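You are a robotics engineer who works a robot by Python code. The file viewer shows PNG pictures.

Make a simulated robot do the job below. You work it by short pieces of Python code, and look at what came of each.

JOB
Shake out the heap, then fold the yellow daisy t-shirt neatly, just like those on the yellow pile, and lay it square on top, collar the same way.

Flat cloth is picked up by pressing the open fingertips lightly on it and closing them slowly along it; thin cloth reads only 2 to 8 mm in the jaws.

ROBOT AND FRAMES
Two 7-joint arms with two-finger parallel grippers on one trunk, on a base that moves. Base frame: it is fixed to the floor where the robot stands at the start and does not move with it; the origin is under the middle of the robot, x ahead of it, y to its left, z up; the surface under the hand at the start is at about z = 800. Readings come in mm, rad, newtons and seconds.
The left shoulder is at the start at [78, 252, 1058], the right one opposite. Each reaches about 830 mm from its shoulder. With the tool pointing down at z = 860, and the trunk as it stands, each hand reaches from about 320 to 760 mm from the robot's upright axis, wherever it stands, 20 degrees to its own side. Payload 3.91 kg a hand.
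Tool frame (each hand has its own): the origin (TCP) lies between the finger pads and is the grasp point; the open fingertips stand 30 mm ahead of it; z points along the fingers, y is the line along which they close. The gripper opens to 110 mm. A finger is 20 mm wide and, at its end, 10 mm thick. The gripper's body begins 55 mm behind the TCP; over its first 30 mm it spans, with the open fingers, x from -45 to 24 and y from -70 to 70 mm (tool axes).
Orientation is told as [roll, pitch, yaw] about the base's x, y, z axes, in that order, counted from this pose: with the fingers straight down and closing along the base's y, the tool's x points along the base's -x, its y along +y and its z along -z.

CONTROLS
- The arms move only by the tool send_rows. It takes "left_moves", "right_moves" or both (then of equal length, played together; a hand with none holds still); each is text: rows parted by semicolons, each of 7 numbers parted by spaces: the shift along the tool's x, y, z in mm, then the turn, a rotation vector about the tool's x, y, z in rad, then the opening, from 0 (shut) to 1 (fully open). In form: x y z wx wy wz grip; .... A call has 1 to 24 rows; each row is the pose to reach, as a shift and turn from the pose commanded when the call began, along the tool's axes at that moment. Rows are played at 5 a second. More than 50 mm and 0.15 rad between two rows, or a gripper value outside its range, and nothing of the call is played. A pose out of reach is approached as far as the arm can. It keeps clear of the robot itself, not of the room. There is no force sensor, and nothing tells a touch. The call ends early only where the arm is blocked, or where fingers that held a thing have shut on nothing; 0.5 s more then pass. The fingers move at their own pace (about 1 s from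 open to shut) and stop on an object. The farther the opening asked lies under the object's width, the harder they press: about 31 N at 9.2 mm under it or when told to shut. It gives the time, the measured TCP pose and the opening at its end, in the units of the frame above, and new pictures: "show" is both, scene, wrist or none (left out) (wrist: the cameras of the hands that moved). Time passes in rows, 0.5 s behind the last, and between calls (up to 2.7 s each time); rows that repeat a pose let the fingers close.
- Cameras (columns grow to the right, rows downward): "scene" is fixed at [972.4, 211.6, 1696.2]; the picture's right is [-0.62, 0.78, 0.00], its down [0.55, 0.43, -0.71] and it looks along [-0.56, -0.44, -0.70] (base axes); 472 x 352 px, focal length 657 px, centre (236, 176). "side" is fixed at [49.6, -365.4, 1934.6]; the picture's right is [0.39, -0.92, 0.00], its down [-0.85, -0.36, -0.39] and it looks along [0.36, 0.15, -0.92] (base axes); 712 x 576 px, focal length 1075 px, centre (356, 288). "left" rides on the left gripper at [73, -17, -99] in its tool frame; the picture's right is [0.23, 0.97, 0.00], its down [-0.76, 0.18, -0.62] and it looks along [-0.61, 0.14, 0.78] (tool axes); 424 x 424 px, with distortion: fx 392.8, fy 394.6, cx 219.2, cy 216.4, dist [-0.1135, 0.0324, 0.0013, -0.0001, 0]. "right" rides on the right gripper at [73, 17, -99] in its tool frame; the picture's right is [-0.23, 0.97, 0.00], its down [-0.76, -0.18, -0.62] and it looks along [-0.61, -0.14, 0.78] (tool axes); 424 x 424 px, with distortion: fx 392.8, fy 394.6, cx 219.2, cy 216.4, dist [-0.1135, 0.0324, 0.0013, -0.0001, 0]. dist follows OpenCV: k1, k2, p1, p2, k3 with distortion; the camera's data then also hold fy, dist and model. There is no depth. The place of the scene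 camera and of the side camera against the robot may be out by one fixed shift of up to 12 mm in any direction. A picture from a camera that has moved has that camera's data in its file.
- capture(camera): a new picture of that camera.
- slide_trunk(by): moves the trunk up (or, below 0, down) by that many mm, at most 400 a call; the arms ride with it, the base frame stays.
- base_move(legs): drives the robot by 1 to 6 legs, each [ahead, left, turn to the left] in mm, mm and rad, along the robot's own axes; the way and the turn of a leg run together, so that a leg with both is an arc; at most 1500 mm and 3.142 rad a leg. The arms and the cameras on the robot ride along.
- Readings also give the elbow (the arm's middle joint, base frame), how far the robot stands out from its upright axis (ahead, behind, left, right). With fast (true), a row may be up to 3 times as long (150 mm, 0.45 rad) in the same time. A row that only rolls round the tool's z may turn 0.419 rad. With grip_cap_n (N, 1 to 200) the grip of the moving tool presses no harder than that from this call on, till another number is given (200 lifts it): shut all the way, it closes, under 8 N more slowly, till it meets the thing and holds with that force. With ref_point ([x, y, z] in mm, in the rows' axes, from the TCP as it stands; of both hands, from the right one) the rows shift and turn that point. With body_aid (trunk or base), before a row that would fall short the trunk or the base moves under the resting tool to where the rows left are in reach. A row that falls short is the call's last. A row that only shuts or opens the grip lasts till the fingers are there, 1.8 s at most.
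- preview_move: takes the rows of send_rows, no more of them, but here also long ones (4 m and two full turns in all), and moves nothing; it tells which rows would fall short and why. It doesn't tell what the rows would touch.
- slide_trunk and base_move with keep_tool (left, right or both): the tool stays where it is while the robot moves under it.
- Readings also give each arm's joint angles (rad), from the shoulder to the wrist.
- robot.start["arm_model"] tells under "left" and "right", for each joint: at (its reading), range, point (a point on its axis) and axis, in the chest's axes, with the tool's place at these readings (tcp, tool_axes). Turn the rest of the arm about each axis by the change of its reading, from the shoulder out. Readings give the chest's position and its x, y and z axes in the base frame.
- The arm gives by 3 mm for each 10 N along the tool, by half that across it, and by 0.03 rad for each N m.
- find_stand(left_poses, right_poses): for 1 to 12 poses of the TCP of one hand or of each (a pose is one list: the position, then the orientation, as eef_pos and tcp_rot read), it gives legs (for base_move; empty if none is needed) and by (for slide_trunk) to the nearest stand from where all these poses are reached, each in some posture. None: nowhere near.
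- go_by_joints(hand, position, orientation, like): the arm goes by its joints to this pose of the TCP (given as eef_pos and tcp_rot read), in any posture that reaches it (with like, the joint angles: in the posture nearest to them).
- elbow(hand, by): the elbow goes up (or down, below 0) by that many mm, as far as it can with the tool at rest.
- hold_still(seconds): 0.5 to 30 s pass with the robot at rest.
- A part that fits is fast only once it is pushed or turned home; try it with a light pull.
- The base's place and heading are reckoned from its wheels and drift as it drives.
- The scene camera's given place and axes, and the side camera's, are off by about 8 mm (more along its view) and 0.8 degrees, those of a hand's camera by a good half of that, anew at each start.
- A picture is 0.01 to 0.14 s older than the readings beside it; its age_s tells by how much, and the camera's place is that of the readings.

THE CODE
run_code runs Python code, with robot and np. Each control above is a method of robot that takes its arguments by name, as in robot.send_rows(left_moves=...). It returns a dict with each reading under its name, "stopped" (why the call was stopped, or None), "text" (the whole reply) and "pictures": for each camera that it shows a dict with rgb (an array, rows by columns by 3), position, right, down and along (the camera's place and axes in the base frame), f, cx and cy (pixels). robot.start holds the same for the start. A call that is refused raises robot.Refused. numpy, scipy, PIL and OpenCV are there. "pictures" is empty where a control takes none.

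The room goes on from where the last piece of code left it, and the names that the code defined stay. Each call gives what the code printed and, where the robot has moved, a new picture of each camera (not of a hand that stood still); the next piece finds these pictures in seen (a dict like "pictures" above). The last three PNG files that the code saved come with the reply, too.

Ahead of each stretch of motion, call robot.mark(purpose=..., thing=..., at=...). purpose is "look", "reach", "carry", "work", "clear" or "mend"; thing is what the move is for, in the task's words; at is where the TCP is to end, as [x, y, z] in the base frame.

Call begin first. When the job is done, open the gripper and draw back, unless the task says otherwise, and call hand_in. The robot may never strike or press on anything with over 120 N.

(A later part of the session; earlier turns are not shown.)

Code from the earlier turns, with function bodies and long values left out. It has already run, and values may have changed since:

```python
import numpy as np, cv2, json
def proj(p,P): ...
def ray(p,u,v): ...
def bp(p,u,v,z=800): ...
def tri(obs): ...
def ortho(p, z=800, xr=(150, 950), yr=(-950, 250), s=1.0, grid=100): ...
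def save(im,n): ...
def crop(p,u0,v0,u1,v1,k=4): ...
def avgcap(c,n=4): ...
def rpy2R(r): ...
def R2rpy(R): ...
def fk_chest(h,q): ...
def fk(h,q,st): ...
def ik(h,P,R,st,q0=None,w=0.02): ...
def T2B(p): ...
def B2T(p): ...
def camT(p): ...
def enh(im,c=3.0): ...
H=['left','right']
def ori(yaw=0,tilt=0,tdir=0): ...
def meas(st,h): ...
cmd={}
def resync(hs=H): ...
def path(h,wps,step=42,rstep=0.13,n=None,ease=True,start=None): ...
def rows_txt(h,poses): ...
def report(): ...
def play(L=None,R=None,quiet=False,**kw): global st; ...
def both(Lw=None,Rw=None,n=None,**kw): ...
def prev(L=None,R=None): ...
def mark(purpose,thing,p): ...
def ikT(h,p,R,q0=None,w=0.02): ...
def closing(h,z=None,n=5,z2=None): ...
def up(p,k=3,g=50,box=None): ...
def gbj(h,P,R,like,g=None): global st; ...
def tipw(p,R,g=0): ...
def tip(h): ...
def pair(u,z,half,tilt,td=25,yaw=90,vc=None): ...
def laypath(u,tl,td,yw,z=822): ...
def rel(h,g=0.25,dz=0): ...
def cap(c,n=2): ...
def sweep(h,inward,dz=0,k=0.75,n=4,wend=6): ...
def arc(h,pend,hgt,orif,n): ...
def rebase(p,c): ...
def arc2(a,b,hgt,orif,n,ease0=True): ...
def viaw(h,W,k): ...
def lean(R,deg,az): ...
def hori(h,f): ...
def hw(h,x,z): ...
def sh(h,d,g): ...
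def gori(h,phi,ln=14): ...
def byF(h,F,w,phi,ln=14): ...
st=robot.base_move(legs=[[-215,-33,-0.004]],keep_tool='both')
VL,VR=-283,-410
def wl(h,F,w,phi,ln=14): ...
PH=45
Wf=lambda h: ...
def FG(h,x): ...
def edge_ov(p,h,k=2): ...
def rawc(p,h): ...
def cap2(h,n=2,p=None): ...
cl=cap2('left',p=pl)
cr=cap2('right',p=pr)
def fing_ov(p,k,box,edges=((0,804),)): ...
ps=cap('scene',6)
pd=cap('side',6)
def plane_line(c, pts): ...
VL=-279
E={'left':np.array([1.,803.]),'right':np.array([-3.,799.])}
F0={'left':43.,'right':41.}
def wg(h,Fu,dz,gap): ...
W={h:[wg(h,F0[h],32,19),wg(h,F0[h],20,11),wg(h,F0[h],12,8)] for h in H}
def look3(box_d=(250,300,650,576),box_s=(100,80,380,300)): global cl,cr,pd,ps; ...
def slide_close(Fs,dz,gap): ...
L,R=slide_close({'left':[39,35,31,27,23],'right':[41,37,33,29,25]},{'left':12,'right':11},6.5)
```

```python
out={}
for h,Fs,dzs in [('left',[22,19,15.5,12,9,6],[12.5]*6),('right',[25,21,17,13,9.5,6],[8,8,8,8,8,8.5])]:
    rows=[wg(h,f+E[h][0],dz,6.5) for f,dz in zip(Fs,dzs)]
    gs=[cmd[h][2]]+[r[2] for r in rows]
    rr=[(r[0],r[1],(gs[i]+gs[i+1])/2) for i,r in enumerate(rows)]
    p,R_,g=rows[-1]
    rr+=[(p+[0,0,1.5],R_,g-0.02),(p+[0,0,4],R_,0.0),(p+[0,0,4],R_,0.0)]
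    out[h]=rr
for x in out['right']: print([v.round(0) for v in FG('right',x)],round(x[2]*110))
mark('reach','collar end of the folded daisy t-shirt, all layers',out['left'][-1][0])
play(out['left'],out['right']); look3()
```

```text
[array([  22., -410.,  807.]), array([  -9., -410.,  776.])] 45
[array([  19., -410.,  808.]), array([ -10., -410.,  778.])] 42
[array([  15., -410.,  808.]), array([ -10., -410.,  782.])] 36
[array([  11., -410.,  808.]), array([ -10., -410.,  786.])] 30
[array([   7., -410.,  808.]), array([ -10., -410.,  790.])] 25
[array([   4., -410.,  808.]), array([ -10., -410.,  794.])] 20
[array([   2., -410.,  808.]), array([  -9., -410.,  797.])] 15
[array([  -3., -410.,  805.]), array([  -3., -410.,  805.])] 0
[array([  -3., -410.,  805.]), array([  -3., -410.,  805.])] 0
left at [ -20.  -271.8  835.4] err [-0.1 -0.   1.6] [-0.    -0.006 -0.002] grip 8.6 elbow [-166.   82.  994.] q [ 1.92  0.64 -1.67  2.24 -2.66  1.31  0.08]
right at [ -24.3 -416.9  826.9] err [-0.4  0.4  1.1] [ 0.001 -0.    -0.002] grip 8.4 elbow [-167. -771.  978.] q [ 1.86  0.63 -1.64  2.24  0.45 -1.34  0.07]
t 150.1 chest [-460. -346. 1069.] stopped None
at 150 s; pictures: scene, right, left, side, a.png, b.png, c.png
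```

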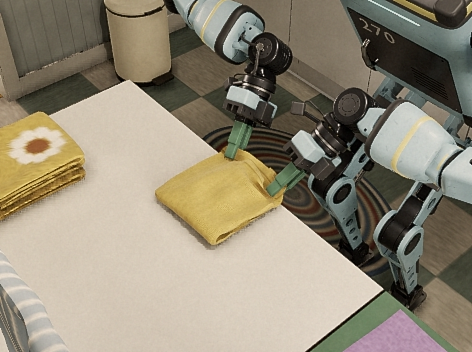

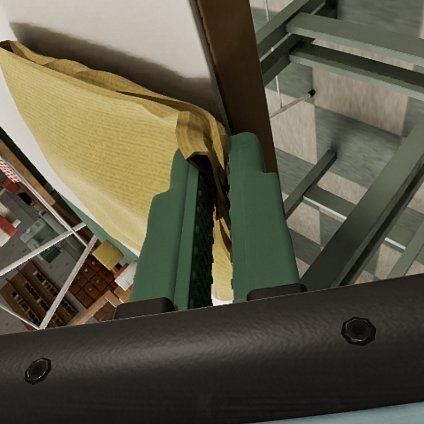

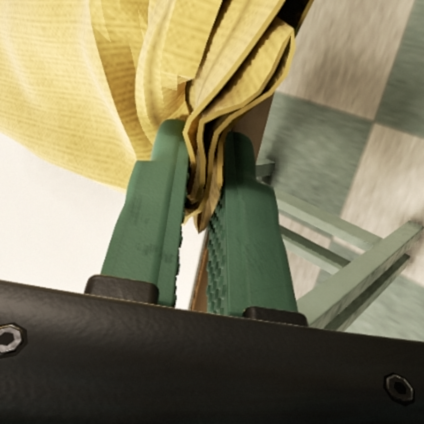

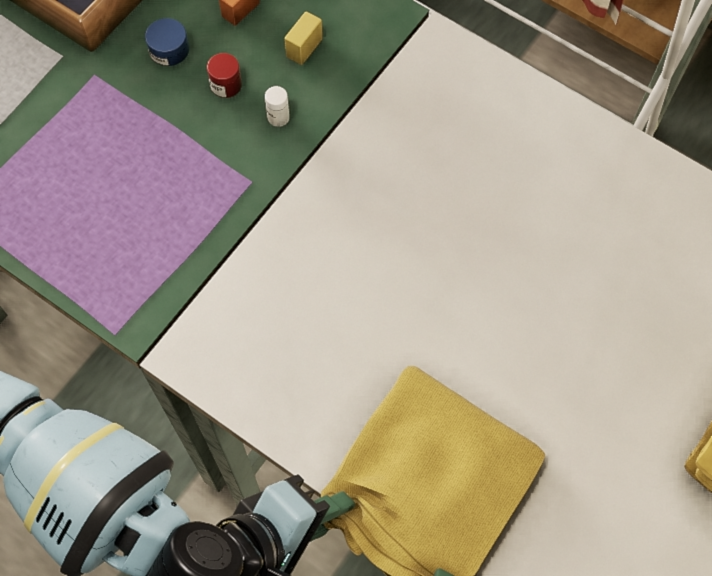

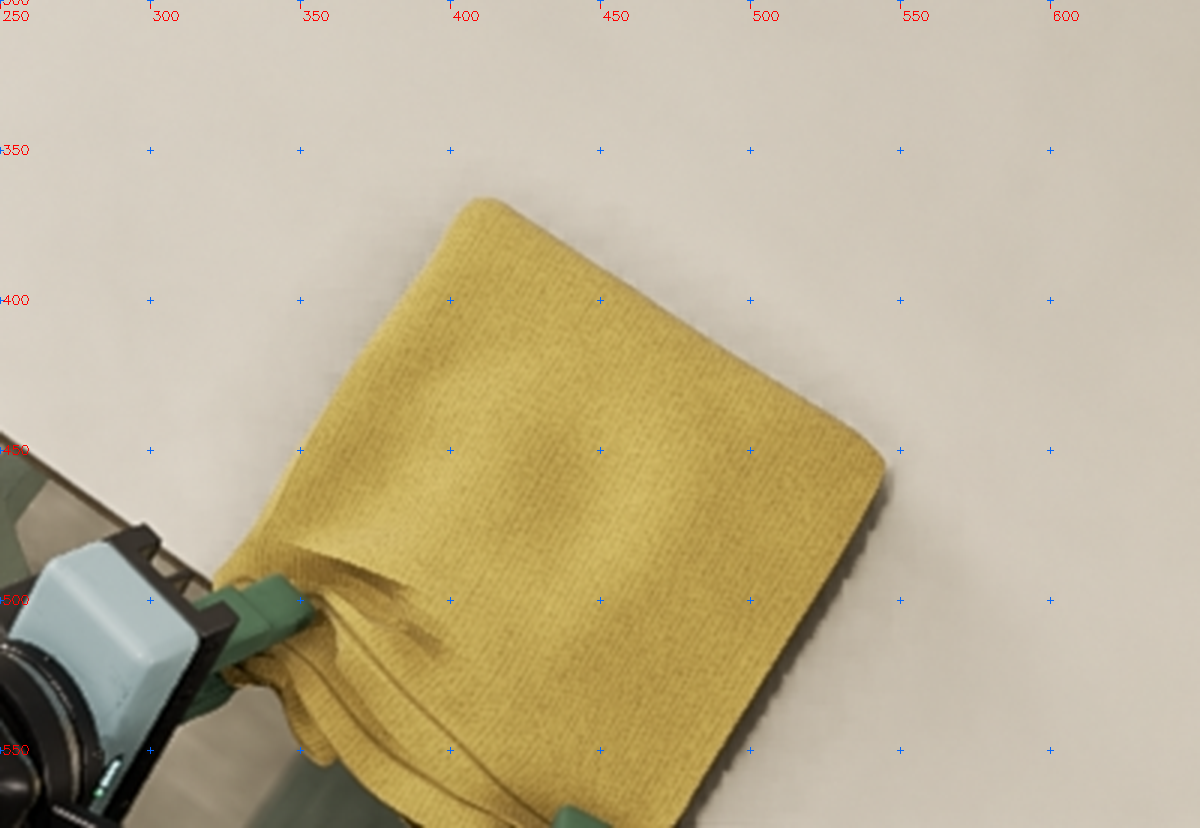

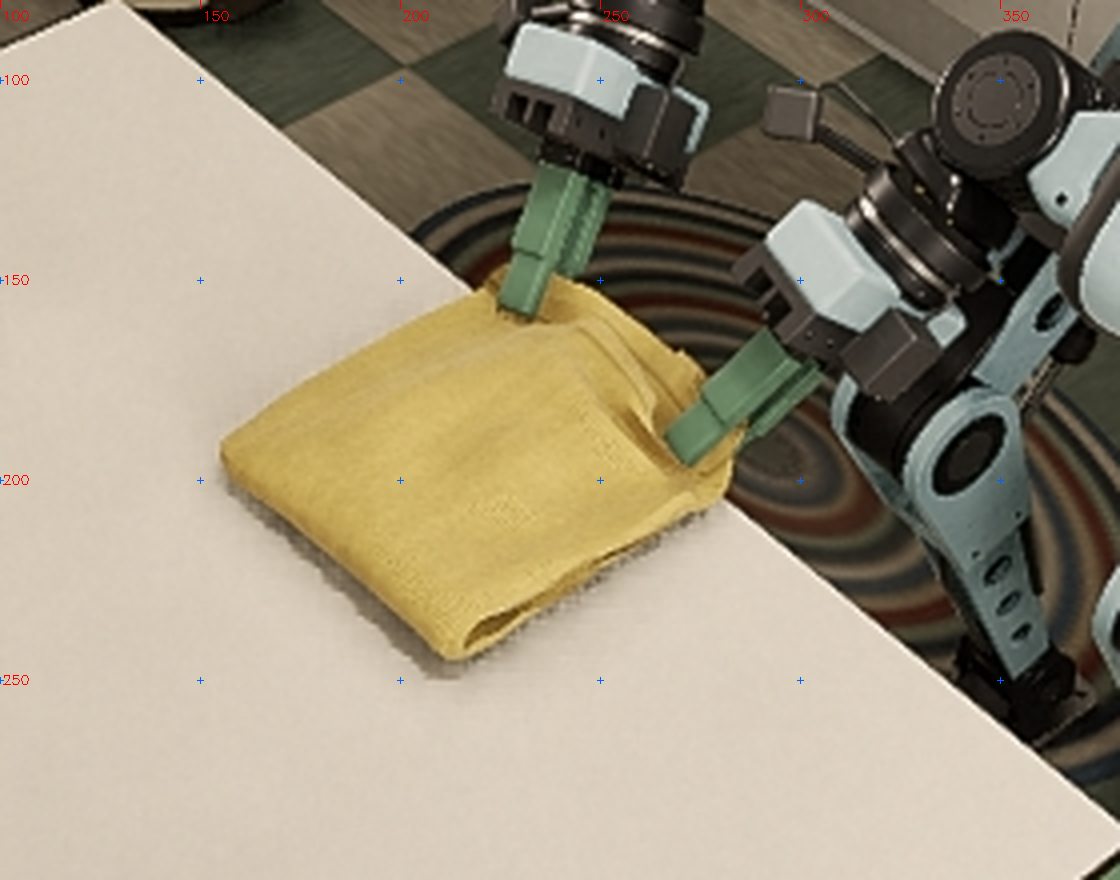

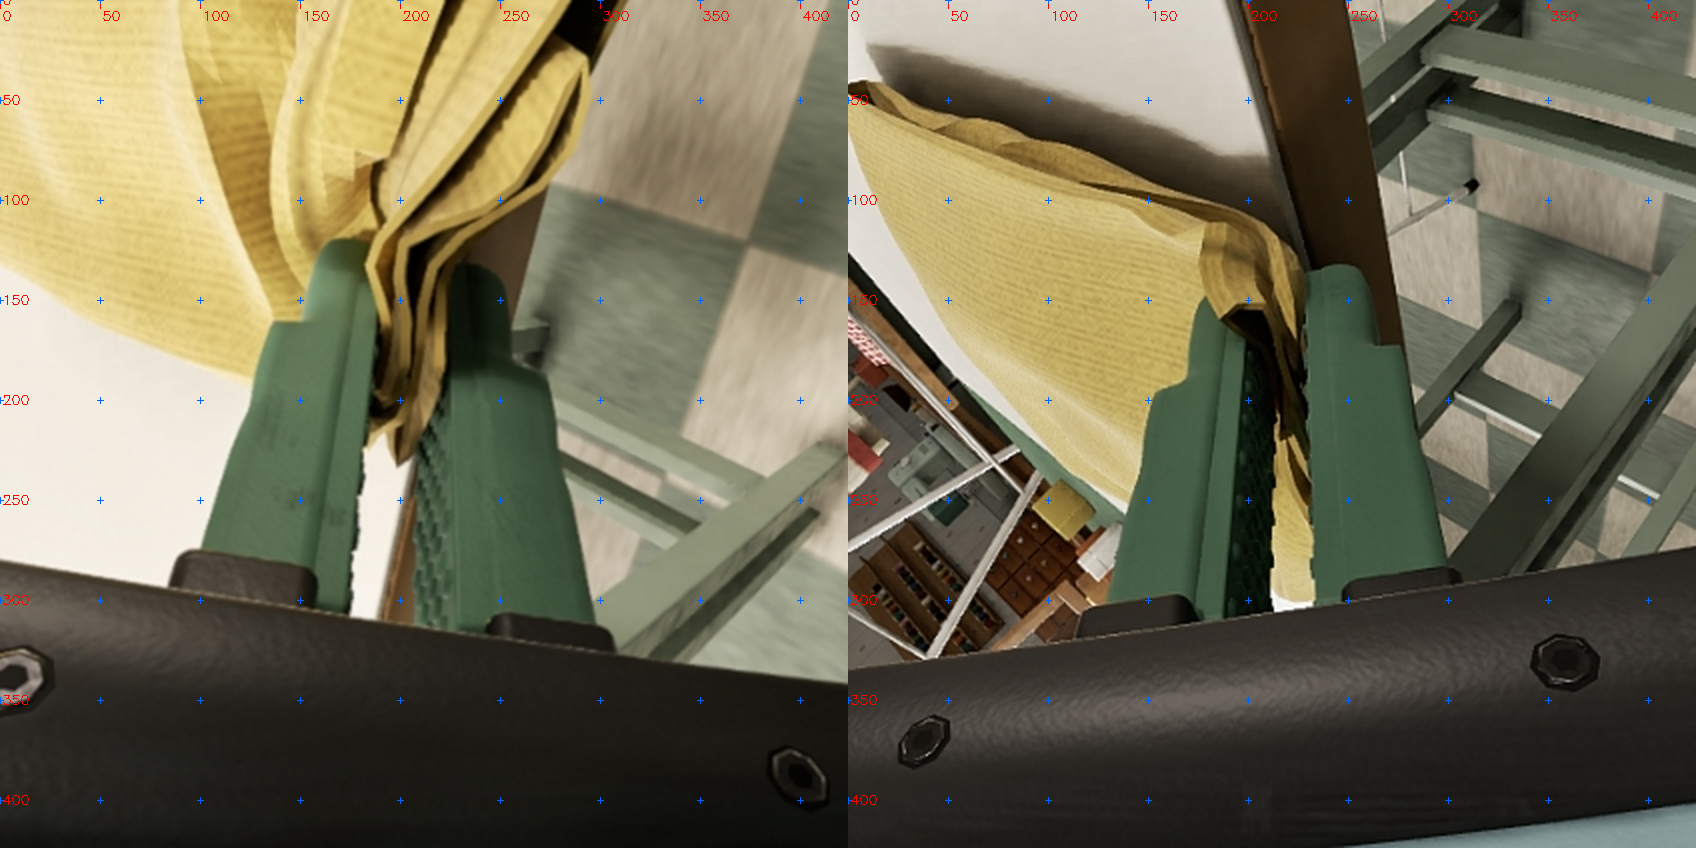

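```python
print(st['text'][:1500])
save(ortho(pd,804,(-100,800),(-800,100),1.0,100),'a.png')
save(up(pd,4,25,box=(440,0,712,200)),'b.png')
save(up(cr,5,25,box=(0,150,180,370)),'c.png')
```

```text
time: 150.1
left_eef_pos: [240.4, -260.1, 835.4]
left_tcp_rot: [-0.806, 0.171, 1.189]
left_grip_width: 8.6
left_joint angles: [1.92, 0.641, -1.669, 2.238, -2.66, 1.307, 0.08]
left_elbow: [169.1, 116.0, 993.9]
right_eef_pos: [206.8, -401.3, 826.9]
right_tcp_rot: [-0.801, -0.173, 1.539]
right_grip_width: 8.4
right_joint angles: [1.859, 0.634, -1.635, 2.239, 0.454, -1.337, 0.066]
right_elbow: [-5.0, -719.0, 978.0]
left joints allow a turn about the tool's z of: [4.014, -3.491]
right joints allow a turn about the tool's z of: [4.363, -4.014]
trunk travel left (down, up): [-321.0, 193.0]
robot x, y, heading: [-267.3, -229.6, -0.2]
stands out: [530.0, 310.0, 490.0, 490.0]
chest position: [-205.4, -243.9, 1069.3]
chest axes: [[0.8268, -0.169, -0.5365], [0.2003, 0.9797, 0.0], [0.5256, -0.1075, 0.8439]]
at 150 s; pictures: a.png, b.png, c.png
```

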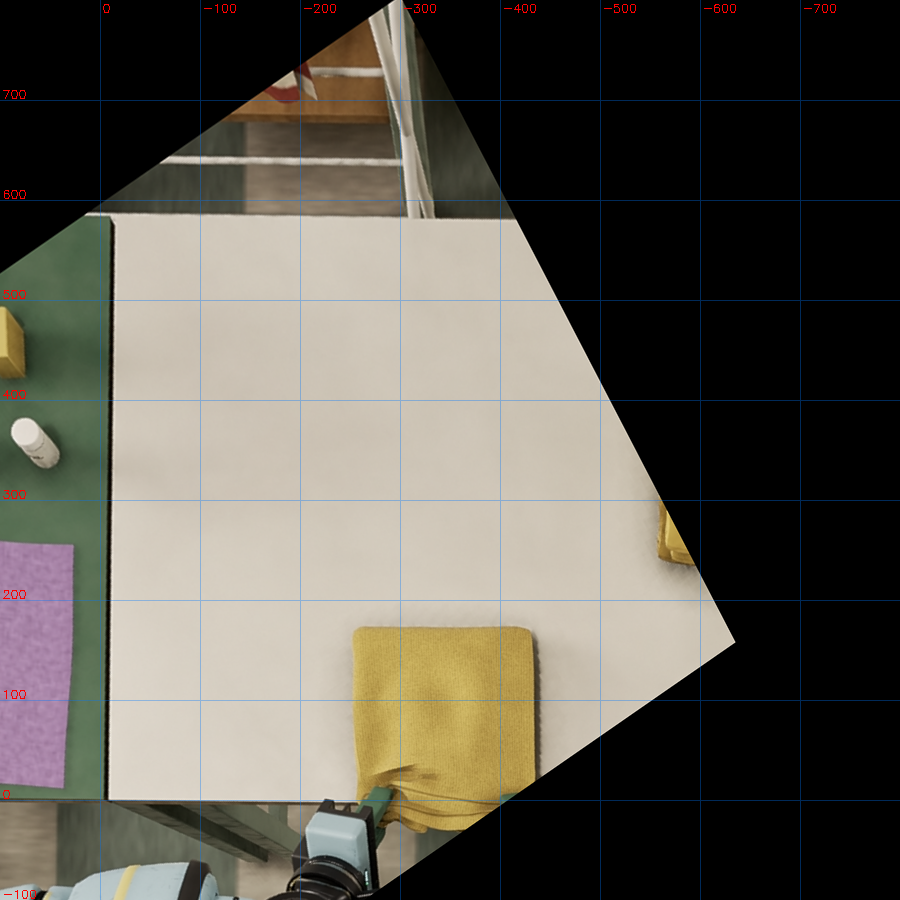

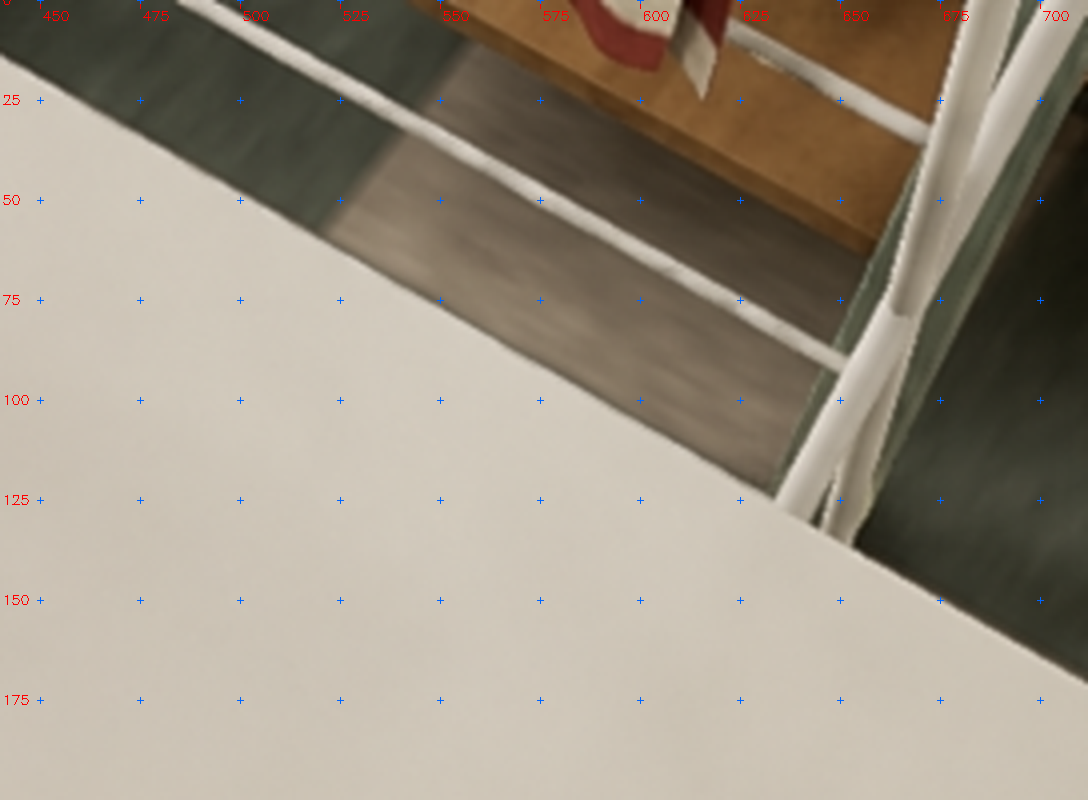

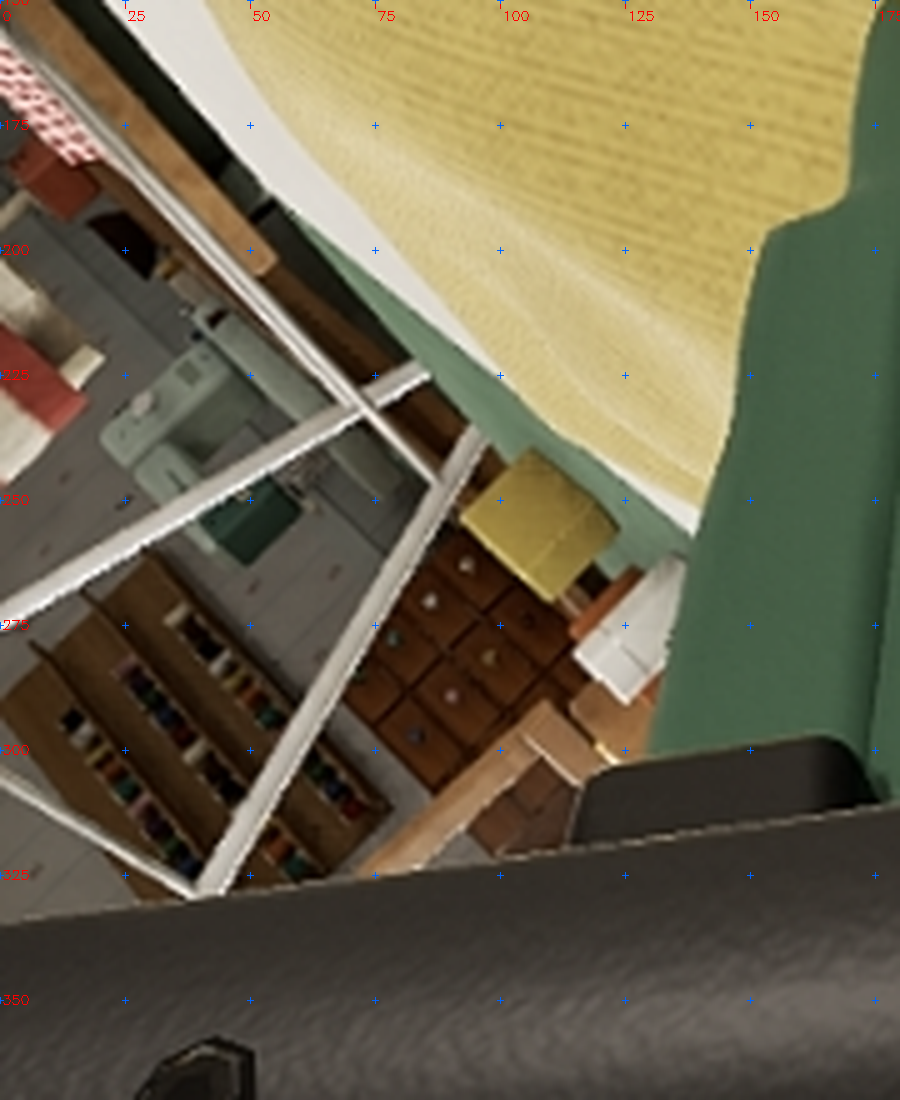

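```python
def tw(h,u,z,phi,dv=0,g=0.0,ln=14):
    return tipw([u,(VL if h=='left' else VR)+dv,z],gori(h,phi,ln),g)
print([tip(h).round(1) for h in H])
lift=lambda h:[tw(h,2,835,44),tw(h,14,890,38),tw(h,16,960,28),tw(h,2,1010,20),tw(h,-25,1052,14)]
L,R=both(lift('left'),lift('right'),step=30)
print(len(L))
fw=262
for h,rows in zip(H,[L,R]):
    q=np.array(st[h+'_joint angles'])
    for (p,R_,g) in rows: q,e1,e2=ikT(h,p,R_,q)
    print(h,'lift end',q.round(2),round(e1,1),round(e2,3))
    for (u,z,phi) in [(235,1030,8),(270,1000,3),(330,945,-4),(390,875,-10),(410,875,-10),(430,900,0)]:
        p,R_,g=tw(h,u-fw,z,phi)
        for _ in range(3): q,e1,e2=ikT(h,p,R_,q)
        print('   ',u,z,phi,q.round(2),round(e1,1),round(e2,3))
prev(L,R)
```

```text
[array([ 8.000e-01, -2.790e+02,  8.132e+02]), array([  -3.2, -410. ,  805.2])]
10
left lift end [ 2.38  0.52 -1.24  1.83 -1.43  1.65 -0.24] 0.0 0.0
    235 1030 8 [ 2.33  0.52 -1.25  1.79 -1.38  1.66 -0.26] 0.0 0.0
    270 1000 3 [ 2.27  0.47 -1.29  1.62 -1.38  1.66 -0.38] 0.0 0.0
    330 945 -4 [ 2.19  0.35 -1.34  1.27 -1.39  1.66 -0.61] 0.0 0.0
    390 875 -10 [ 2.12  0.11 -1.39  0.68 -1.42  1.68 -0.95] 0.0 0.0
    410 875 -10 [ 2.16 -0.11 -1.41  0.22 -1.44  1.71 -1.2 ] 0.0 0.0
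    430 900 0 [ 2.18  0.08 -1.4   0.62 -1.48  1.58 -1.02] 0.0 0.0
right lift end [ 2.34  0.51 -1.19  1.83  1.68 -1.69 -0.23] 0.0 0.0
    235 1030 8 [ 2.29  0.5  -1.2   1.79  1.73 -1.7  -0.24] 0.0 0.0
    270 1000 3 [ 2.24  0.46 -1.24  1.62  1.73 -1.69 -0.36] 0.0 0.0
    330 945 -4 [ 2.16  0.34 -1.29  1.27  1.71 -1.69 -0.6 ] 0.0 0.0
    390 875 -10 [ 2.11  0.11 -1.35  0.69  1.68 -1.69 -0.94] 0.0 0.0
    410 875 -10 [ 2.15 -0.08 -1.36  0.27  1.66 -1.71 -1.17] 0.0 0.0
    430 900 0 [ 2.16  0.08 -1.35  0.63  1.62 -1.59 -1.01] 0.0 0.0
every row is in reach
at 150 s; pictures: scene, side
```

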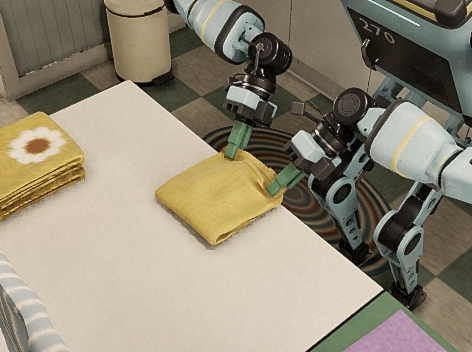

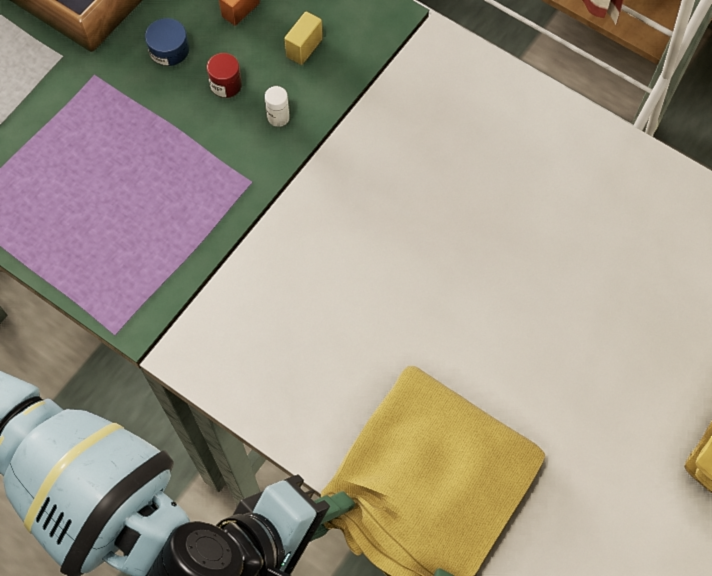

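```python
DZ={'left':0,'right':-3}; DU={'left':0,'right':-1}
def tw(h,u,z,phi,dv=0,g=0.0,ln=14):
    return tipw([u+DU[h],(VL if h=='left' else VR)+dv,z+DZ[h]],gori(h,phi,ln),g)
lift=lambda h:[tw(h,2,835,44),tw(h,16,895,37)]
L,R=both(lift('left'),lift('right'),step=24)
mark('carry','folded daisy t-shirt, lifted by its collar end',L[-1][0])
play(L,R); look3()
```

```text
left at [  -1.3 -272.   918.2] err [ 0.2 -0.3 -0. ] [-0.002  0.003  0.002] grip 7.9 elbow [-157.   79. 1052.] q [ 2.1   0.63 -1.51  2.15 -2.2   1.33 -0.07]
right at [  -2.9 -416.9  915.3] err [-0.4  0.3  0.1] [-0.002 -0.001  0.006] grip 7.7 elbow [-156. -769. 1040.] q [ 2.06  0.62 -1.48  2.16  0.92 -1.36 -0.08]
t 151.6 chest [-459. -346. 1070.] stopped None
at 152 s; pictures: scene, right, left, side, a.png, b.png, c.png
```

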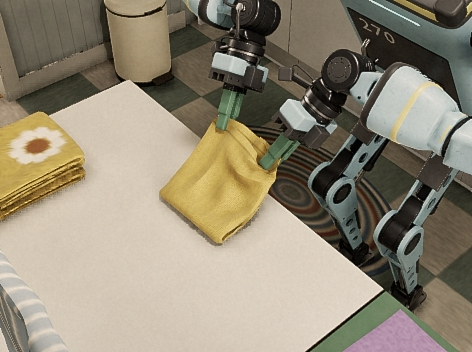

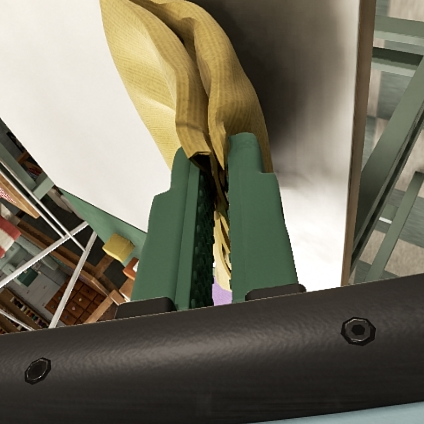

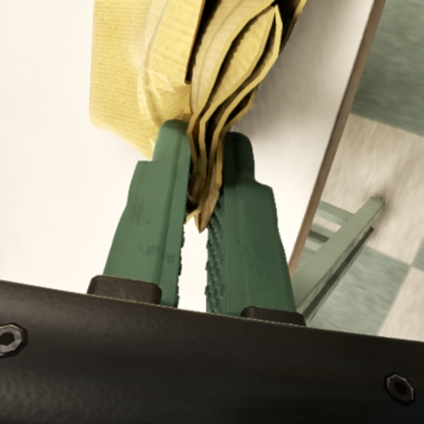

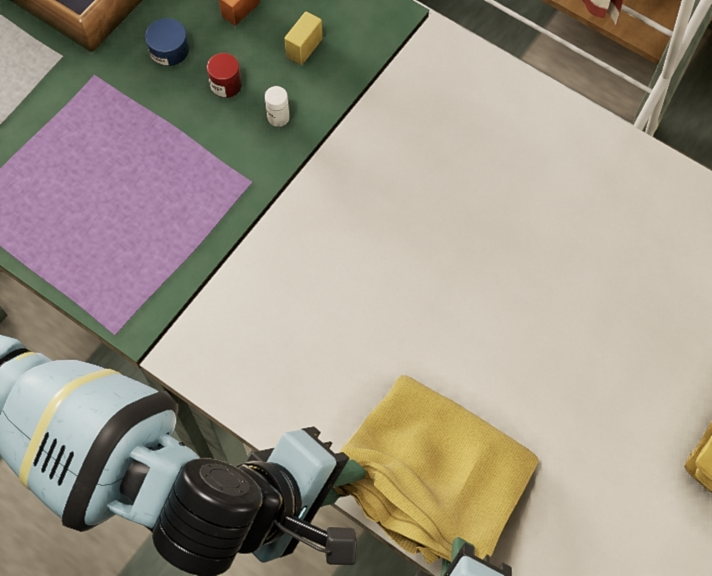

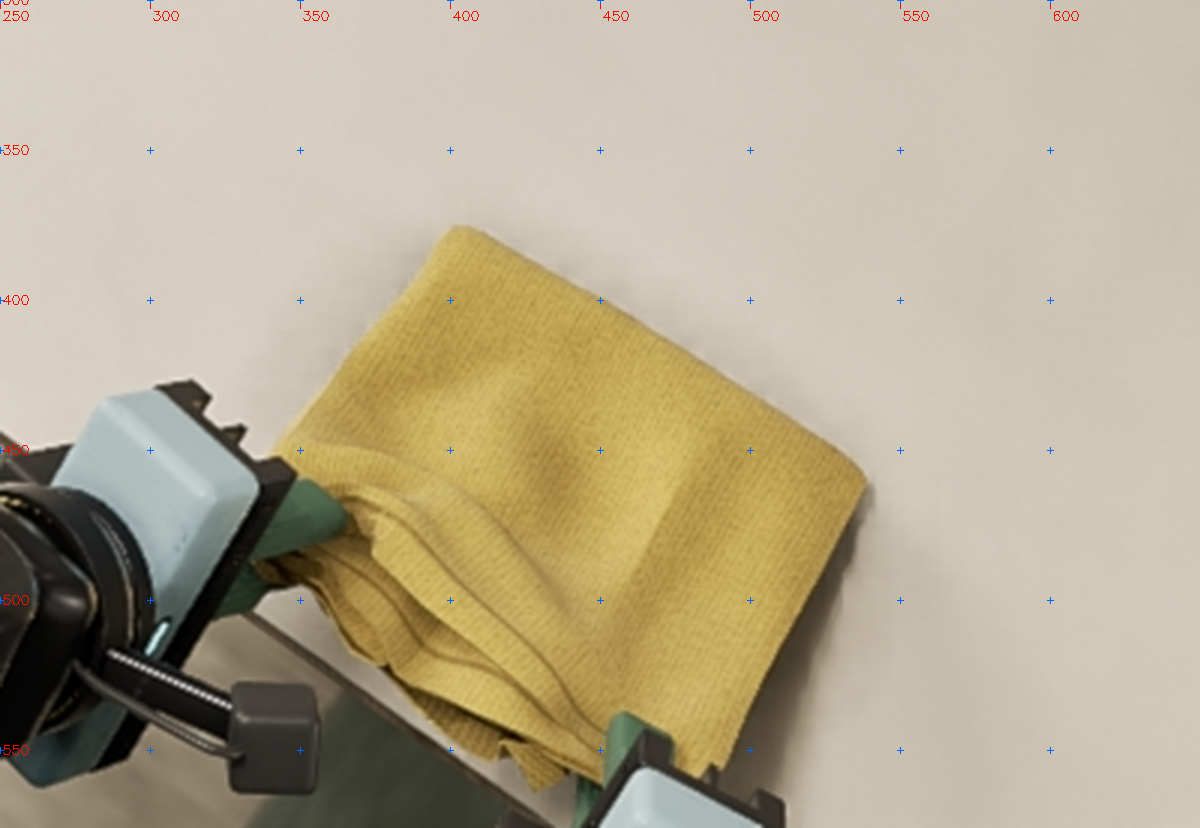

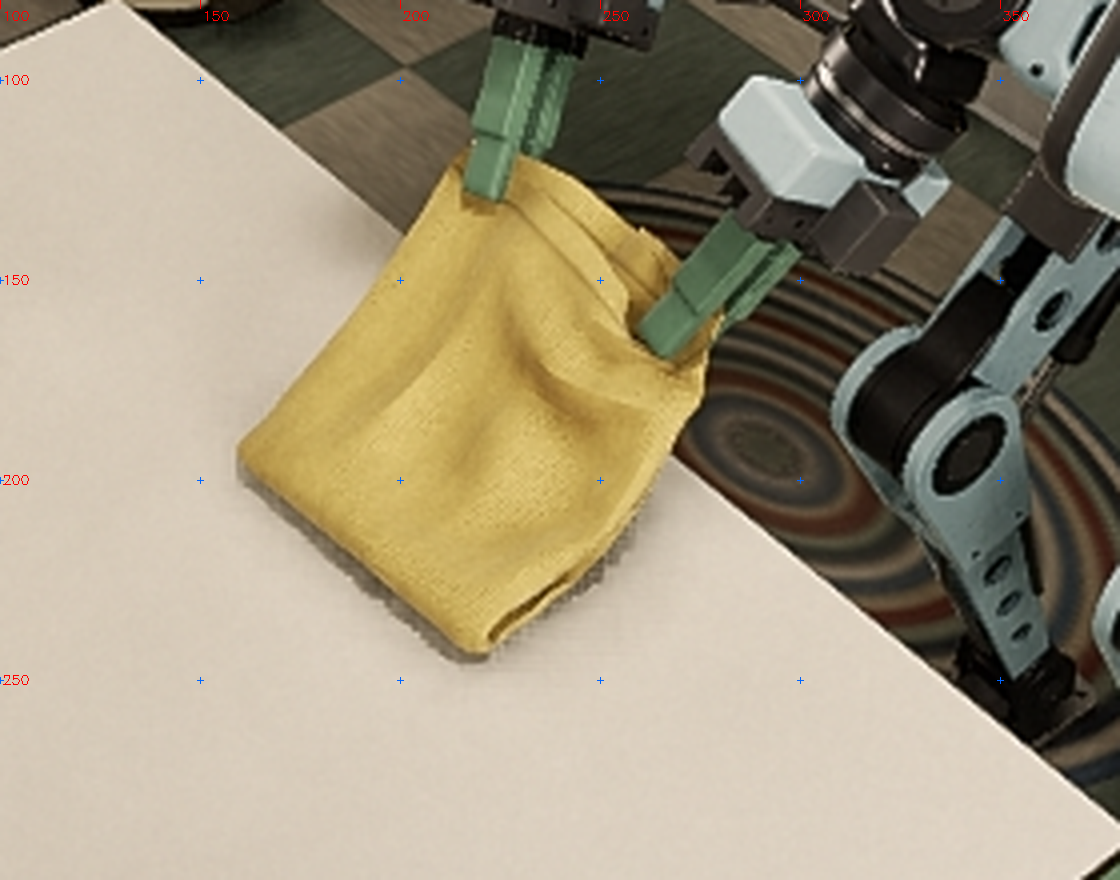

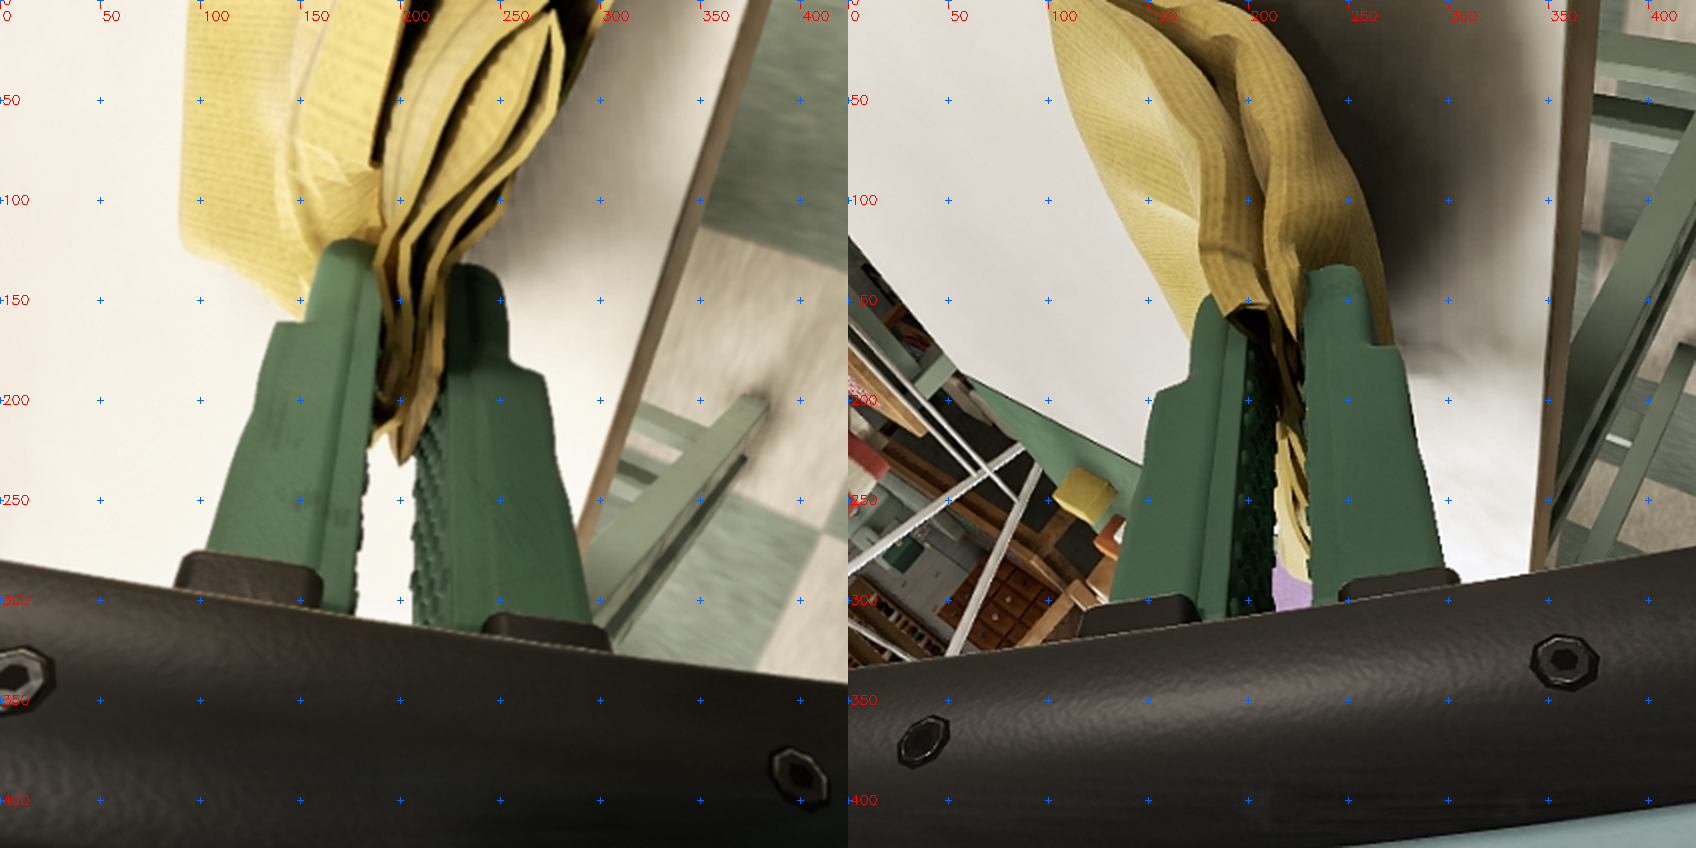

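```python
sg={'left':1,'right':-1}
lift=lambda h:[tw(h,22,960,28,sg[h]*1),tw(h,10,1010,20,sg[h]*2),tw(h,-22,1056,12,sg[h]*2)]
L,R=both(lift('left'),lift('right'),step=26)
mark('carry','folded daisy t-shirt, lifted by its collar end',L[-1][0])
play(L,R); look3(box_s=(130,0,410,220))
```

```text
left at [ -28.3 -269.8 1084.9] err [-0.3 -0.1  0.4] [ 0.002 -0.004 -0.001] grip 7.9 elbow [-153.   47. 1145.] q [ 2.4   0.52 -1.26  1.79 -1.39  1.66 -0.27]
right at [ -29.1 -419.4 1081.6] err [-0.1 -0.1  0.1] [-0.002 -0.001  0.002] grip 7.7 elbow [-146. -735. 1133.] q [ 2.35  0.51 -1.21  1.8   1.72 -1.69 -0.25]
t 154.1 chest [-459. -346. 1069.] stopped None
at 156 s; pictures: scene, right, left, side, a.png, b.png, c.png
```

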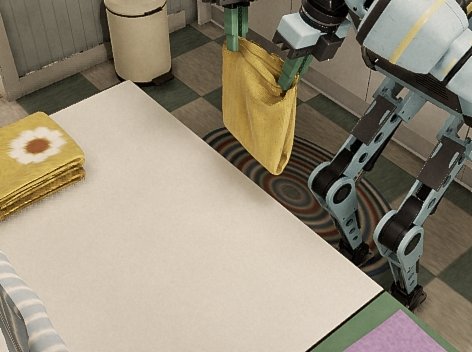

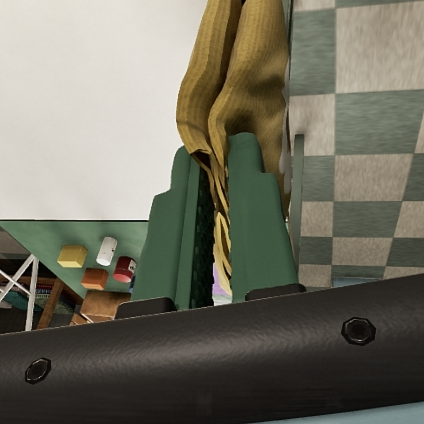

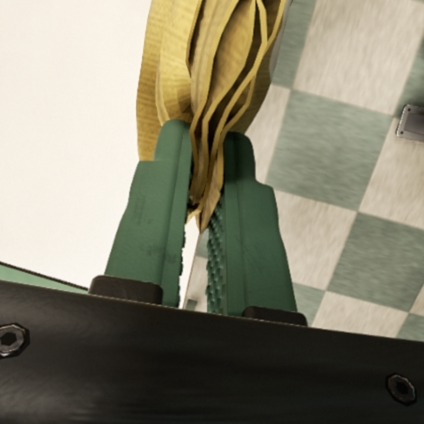

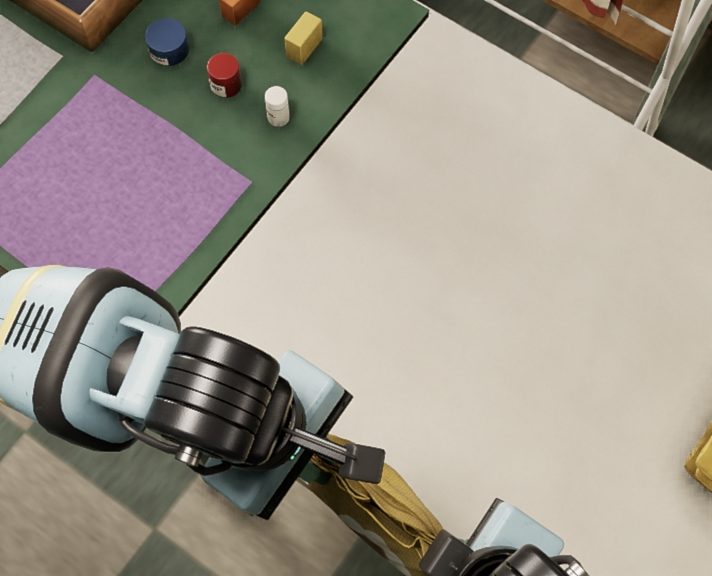

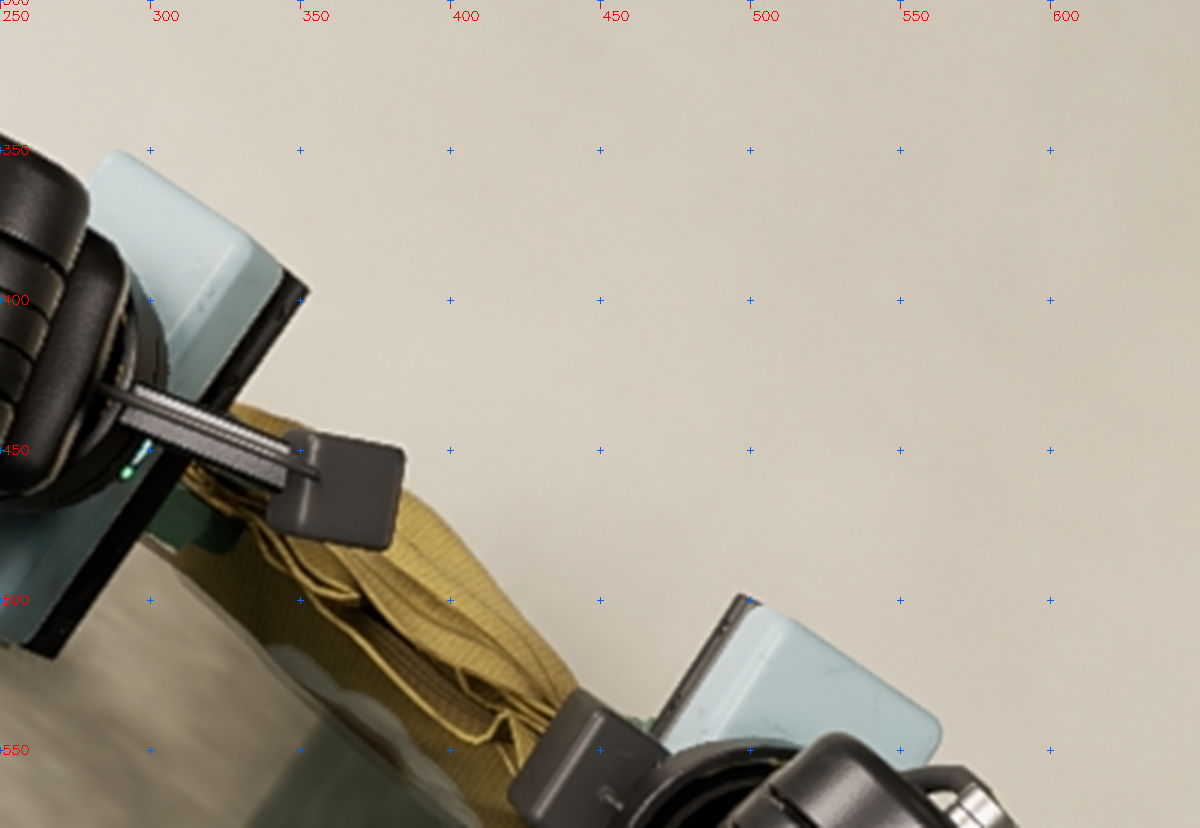

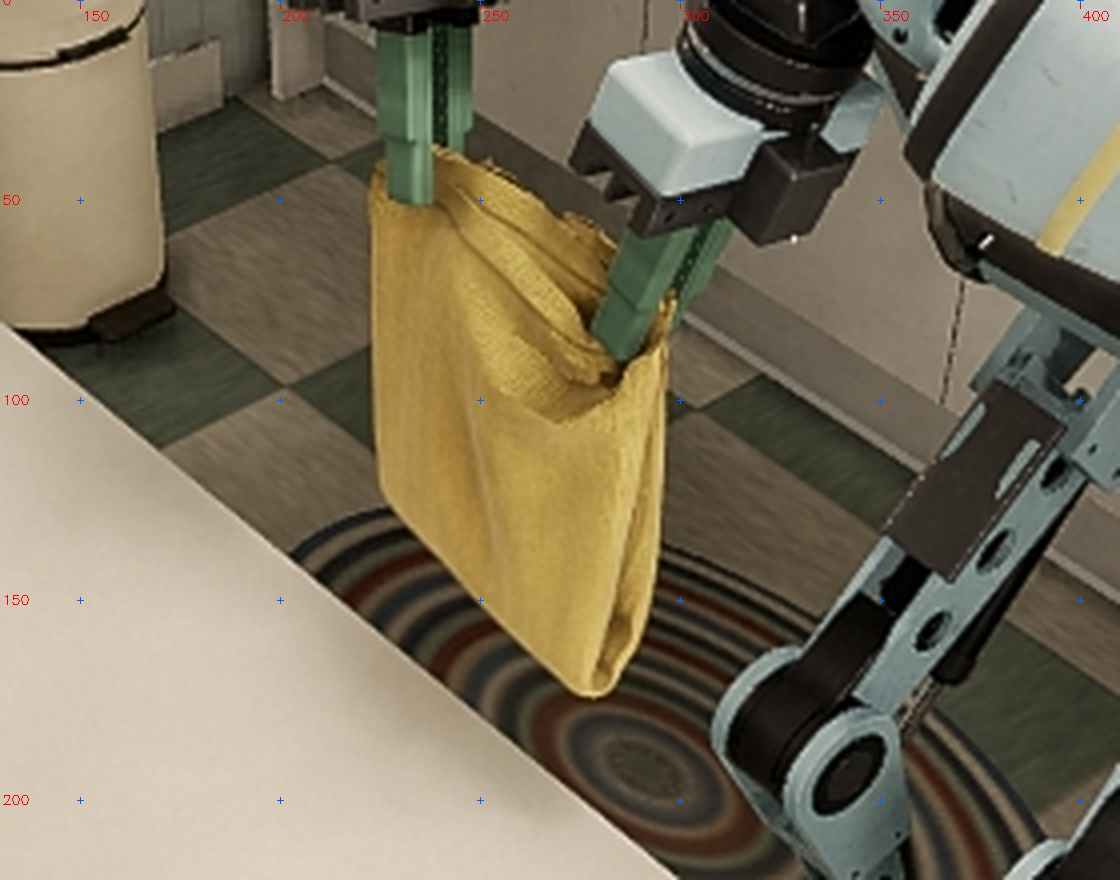

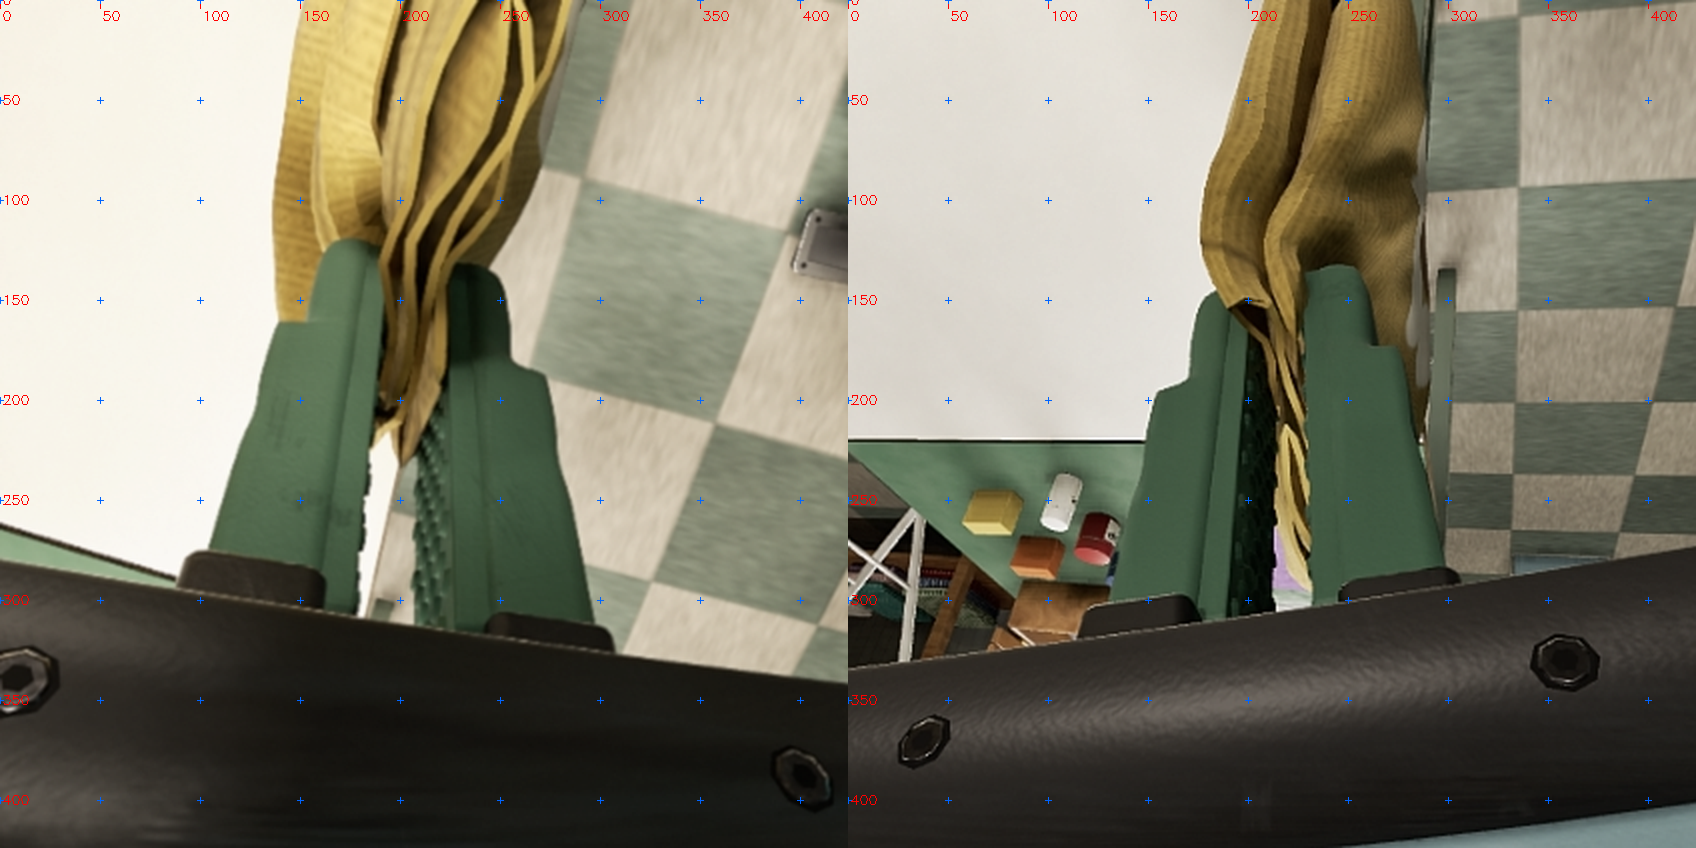

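```python
ps=cap('scene',8)
print('floor pts',[bp(ps,u,v,0).round() for u,v in [(145,83),(120,78),(173,77),(20,103),(108,74),(205,25),(300,70),(340,118)]])
print('table corner',bp(ps,129,80.5,804).round(),bp(ps,383,291,804).round())
def bpu(p,u,v,U):
    d=ray(p,u,v); return p['position']+d*(U-p['position'][0])/d[0]
for U in (-22,-12): print('hang',U,[bpu(ps,u,v,U).round() for u,v in [(278,174),(225.5,123),(283,89),(232.5,51)]])
save(up(ps,10,10,box=(0,100,110,230)),'a.png')
save(ortho(ps,857,(150,480),(-780,-480),3,50),'b.png')
save(up(ps,3),'c.png')
```

```text
floor pts [array([ -579., -1694.,     0.]), array([ -516., -1794.,     0.]), array([ -697., -1652.,     0.]), array([ -101., -1912.,     0.]), array([ -492., -1852.,     0.]), array([-1065., -1896.,     0.]), array([-1158., -1334.,     0.]), array([-1051.,  -990.,     0.])]
table corner [   1. -768.  804.] [  1. -11. 804.]
hang -22 [array([ -22., -295.,  846.]), array([ -22., -448.,  871.]), array([ -22., -295., 1041.]), array([ -22., -426., 1048.])]
hang -12 [array([ -12., -285.,  860.]), array([ -12., -436.,  884.]), array([ -12., -285., 1052.]), array([ -12., -414., 1059.])]
at 156 s; pictures: a.png, b.png, c.png
```

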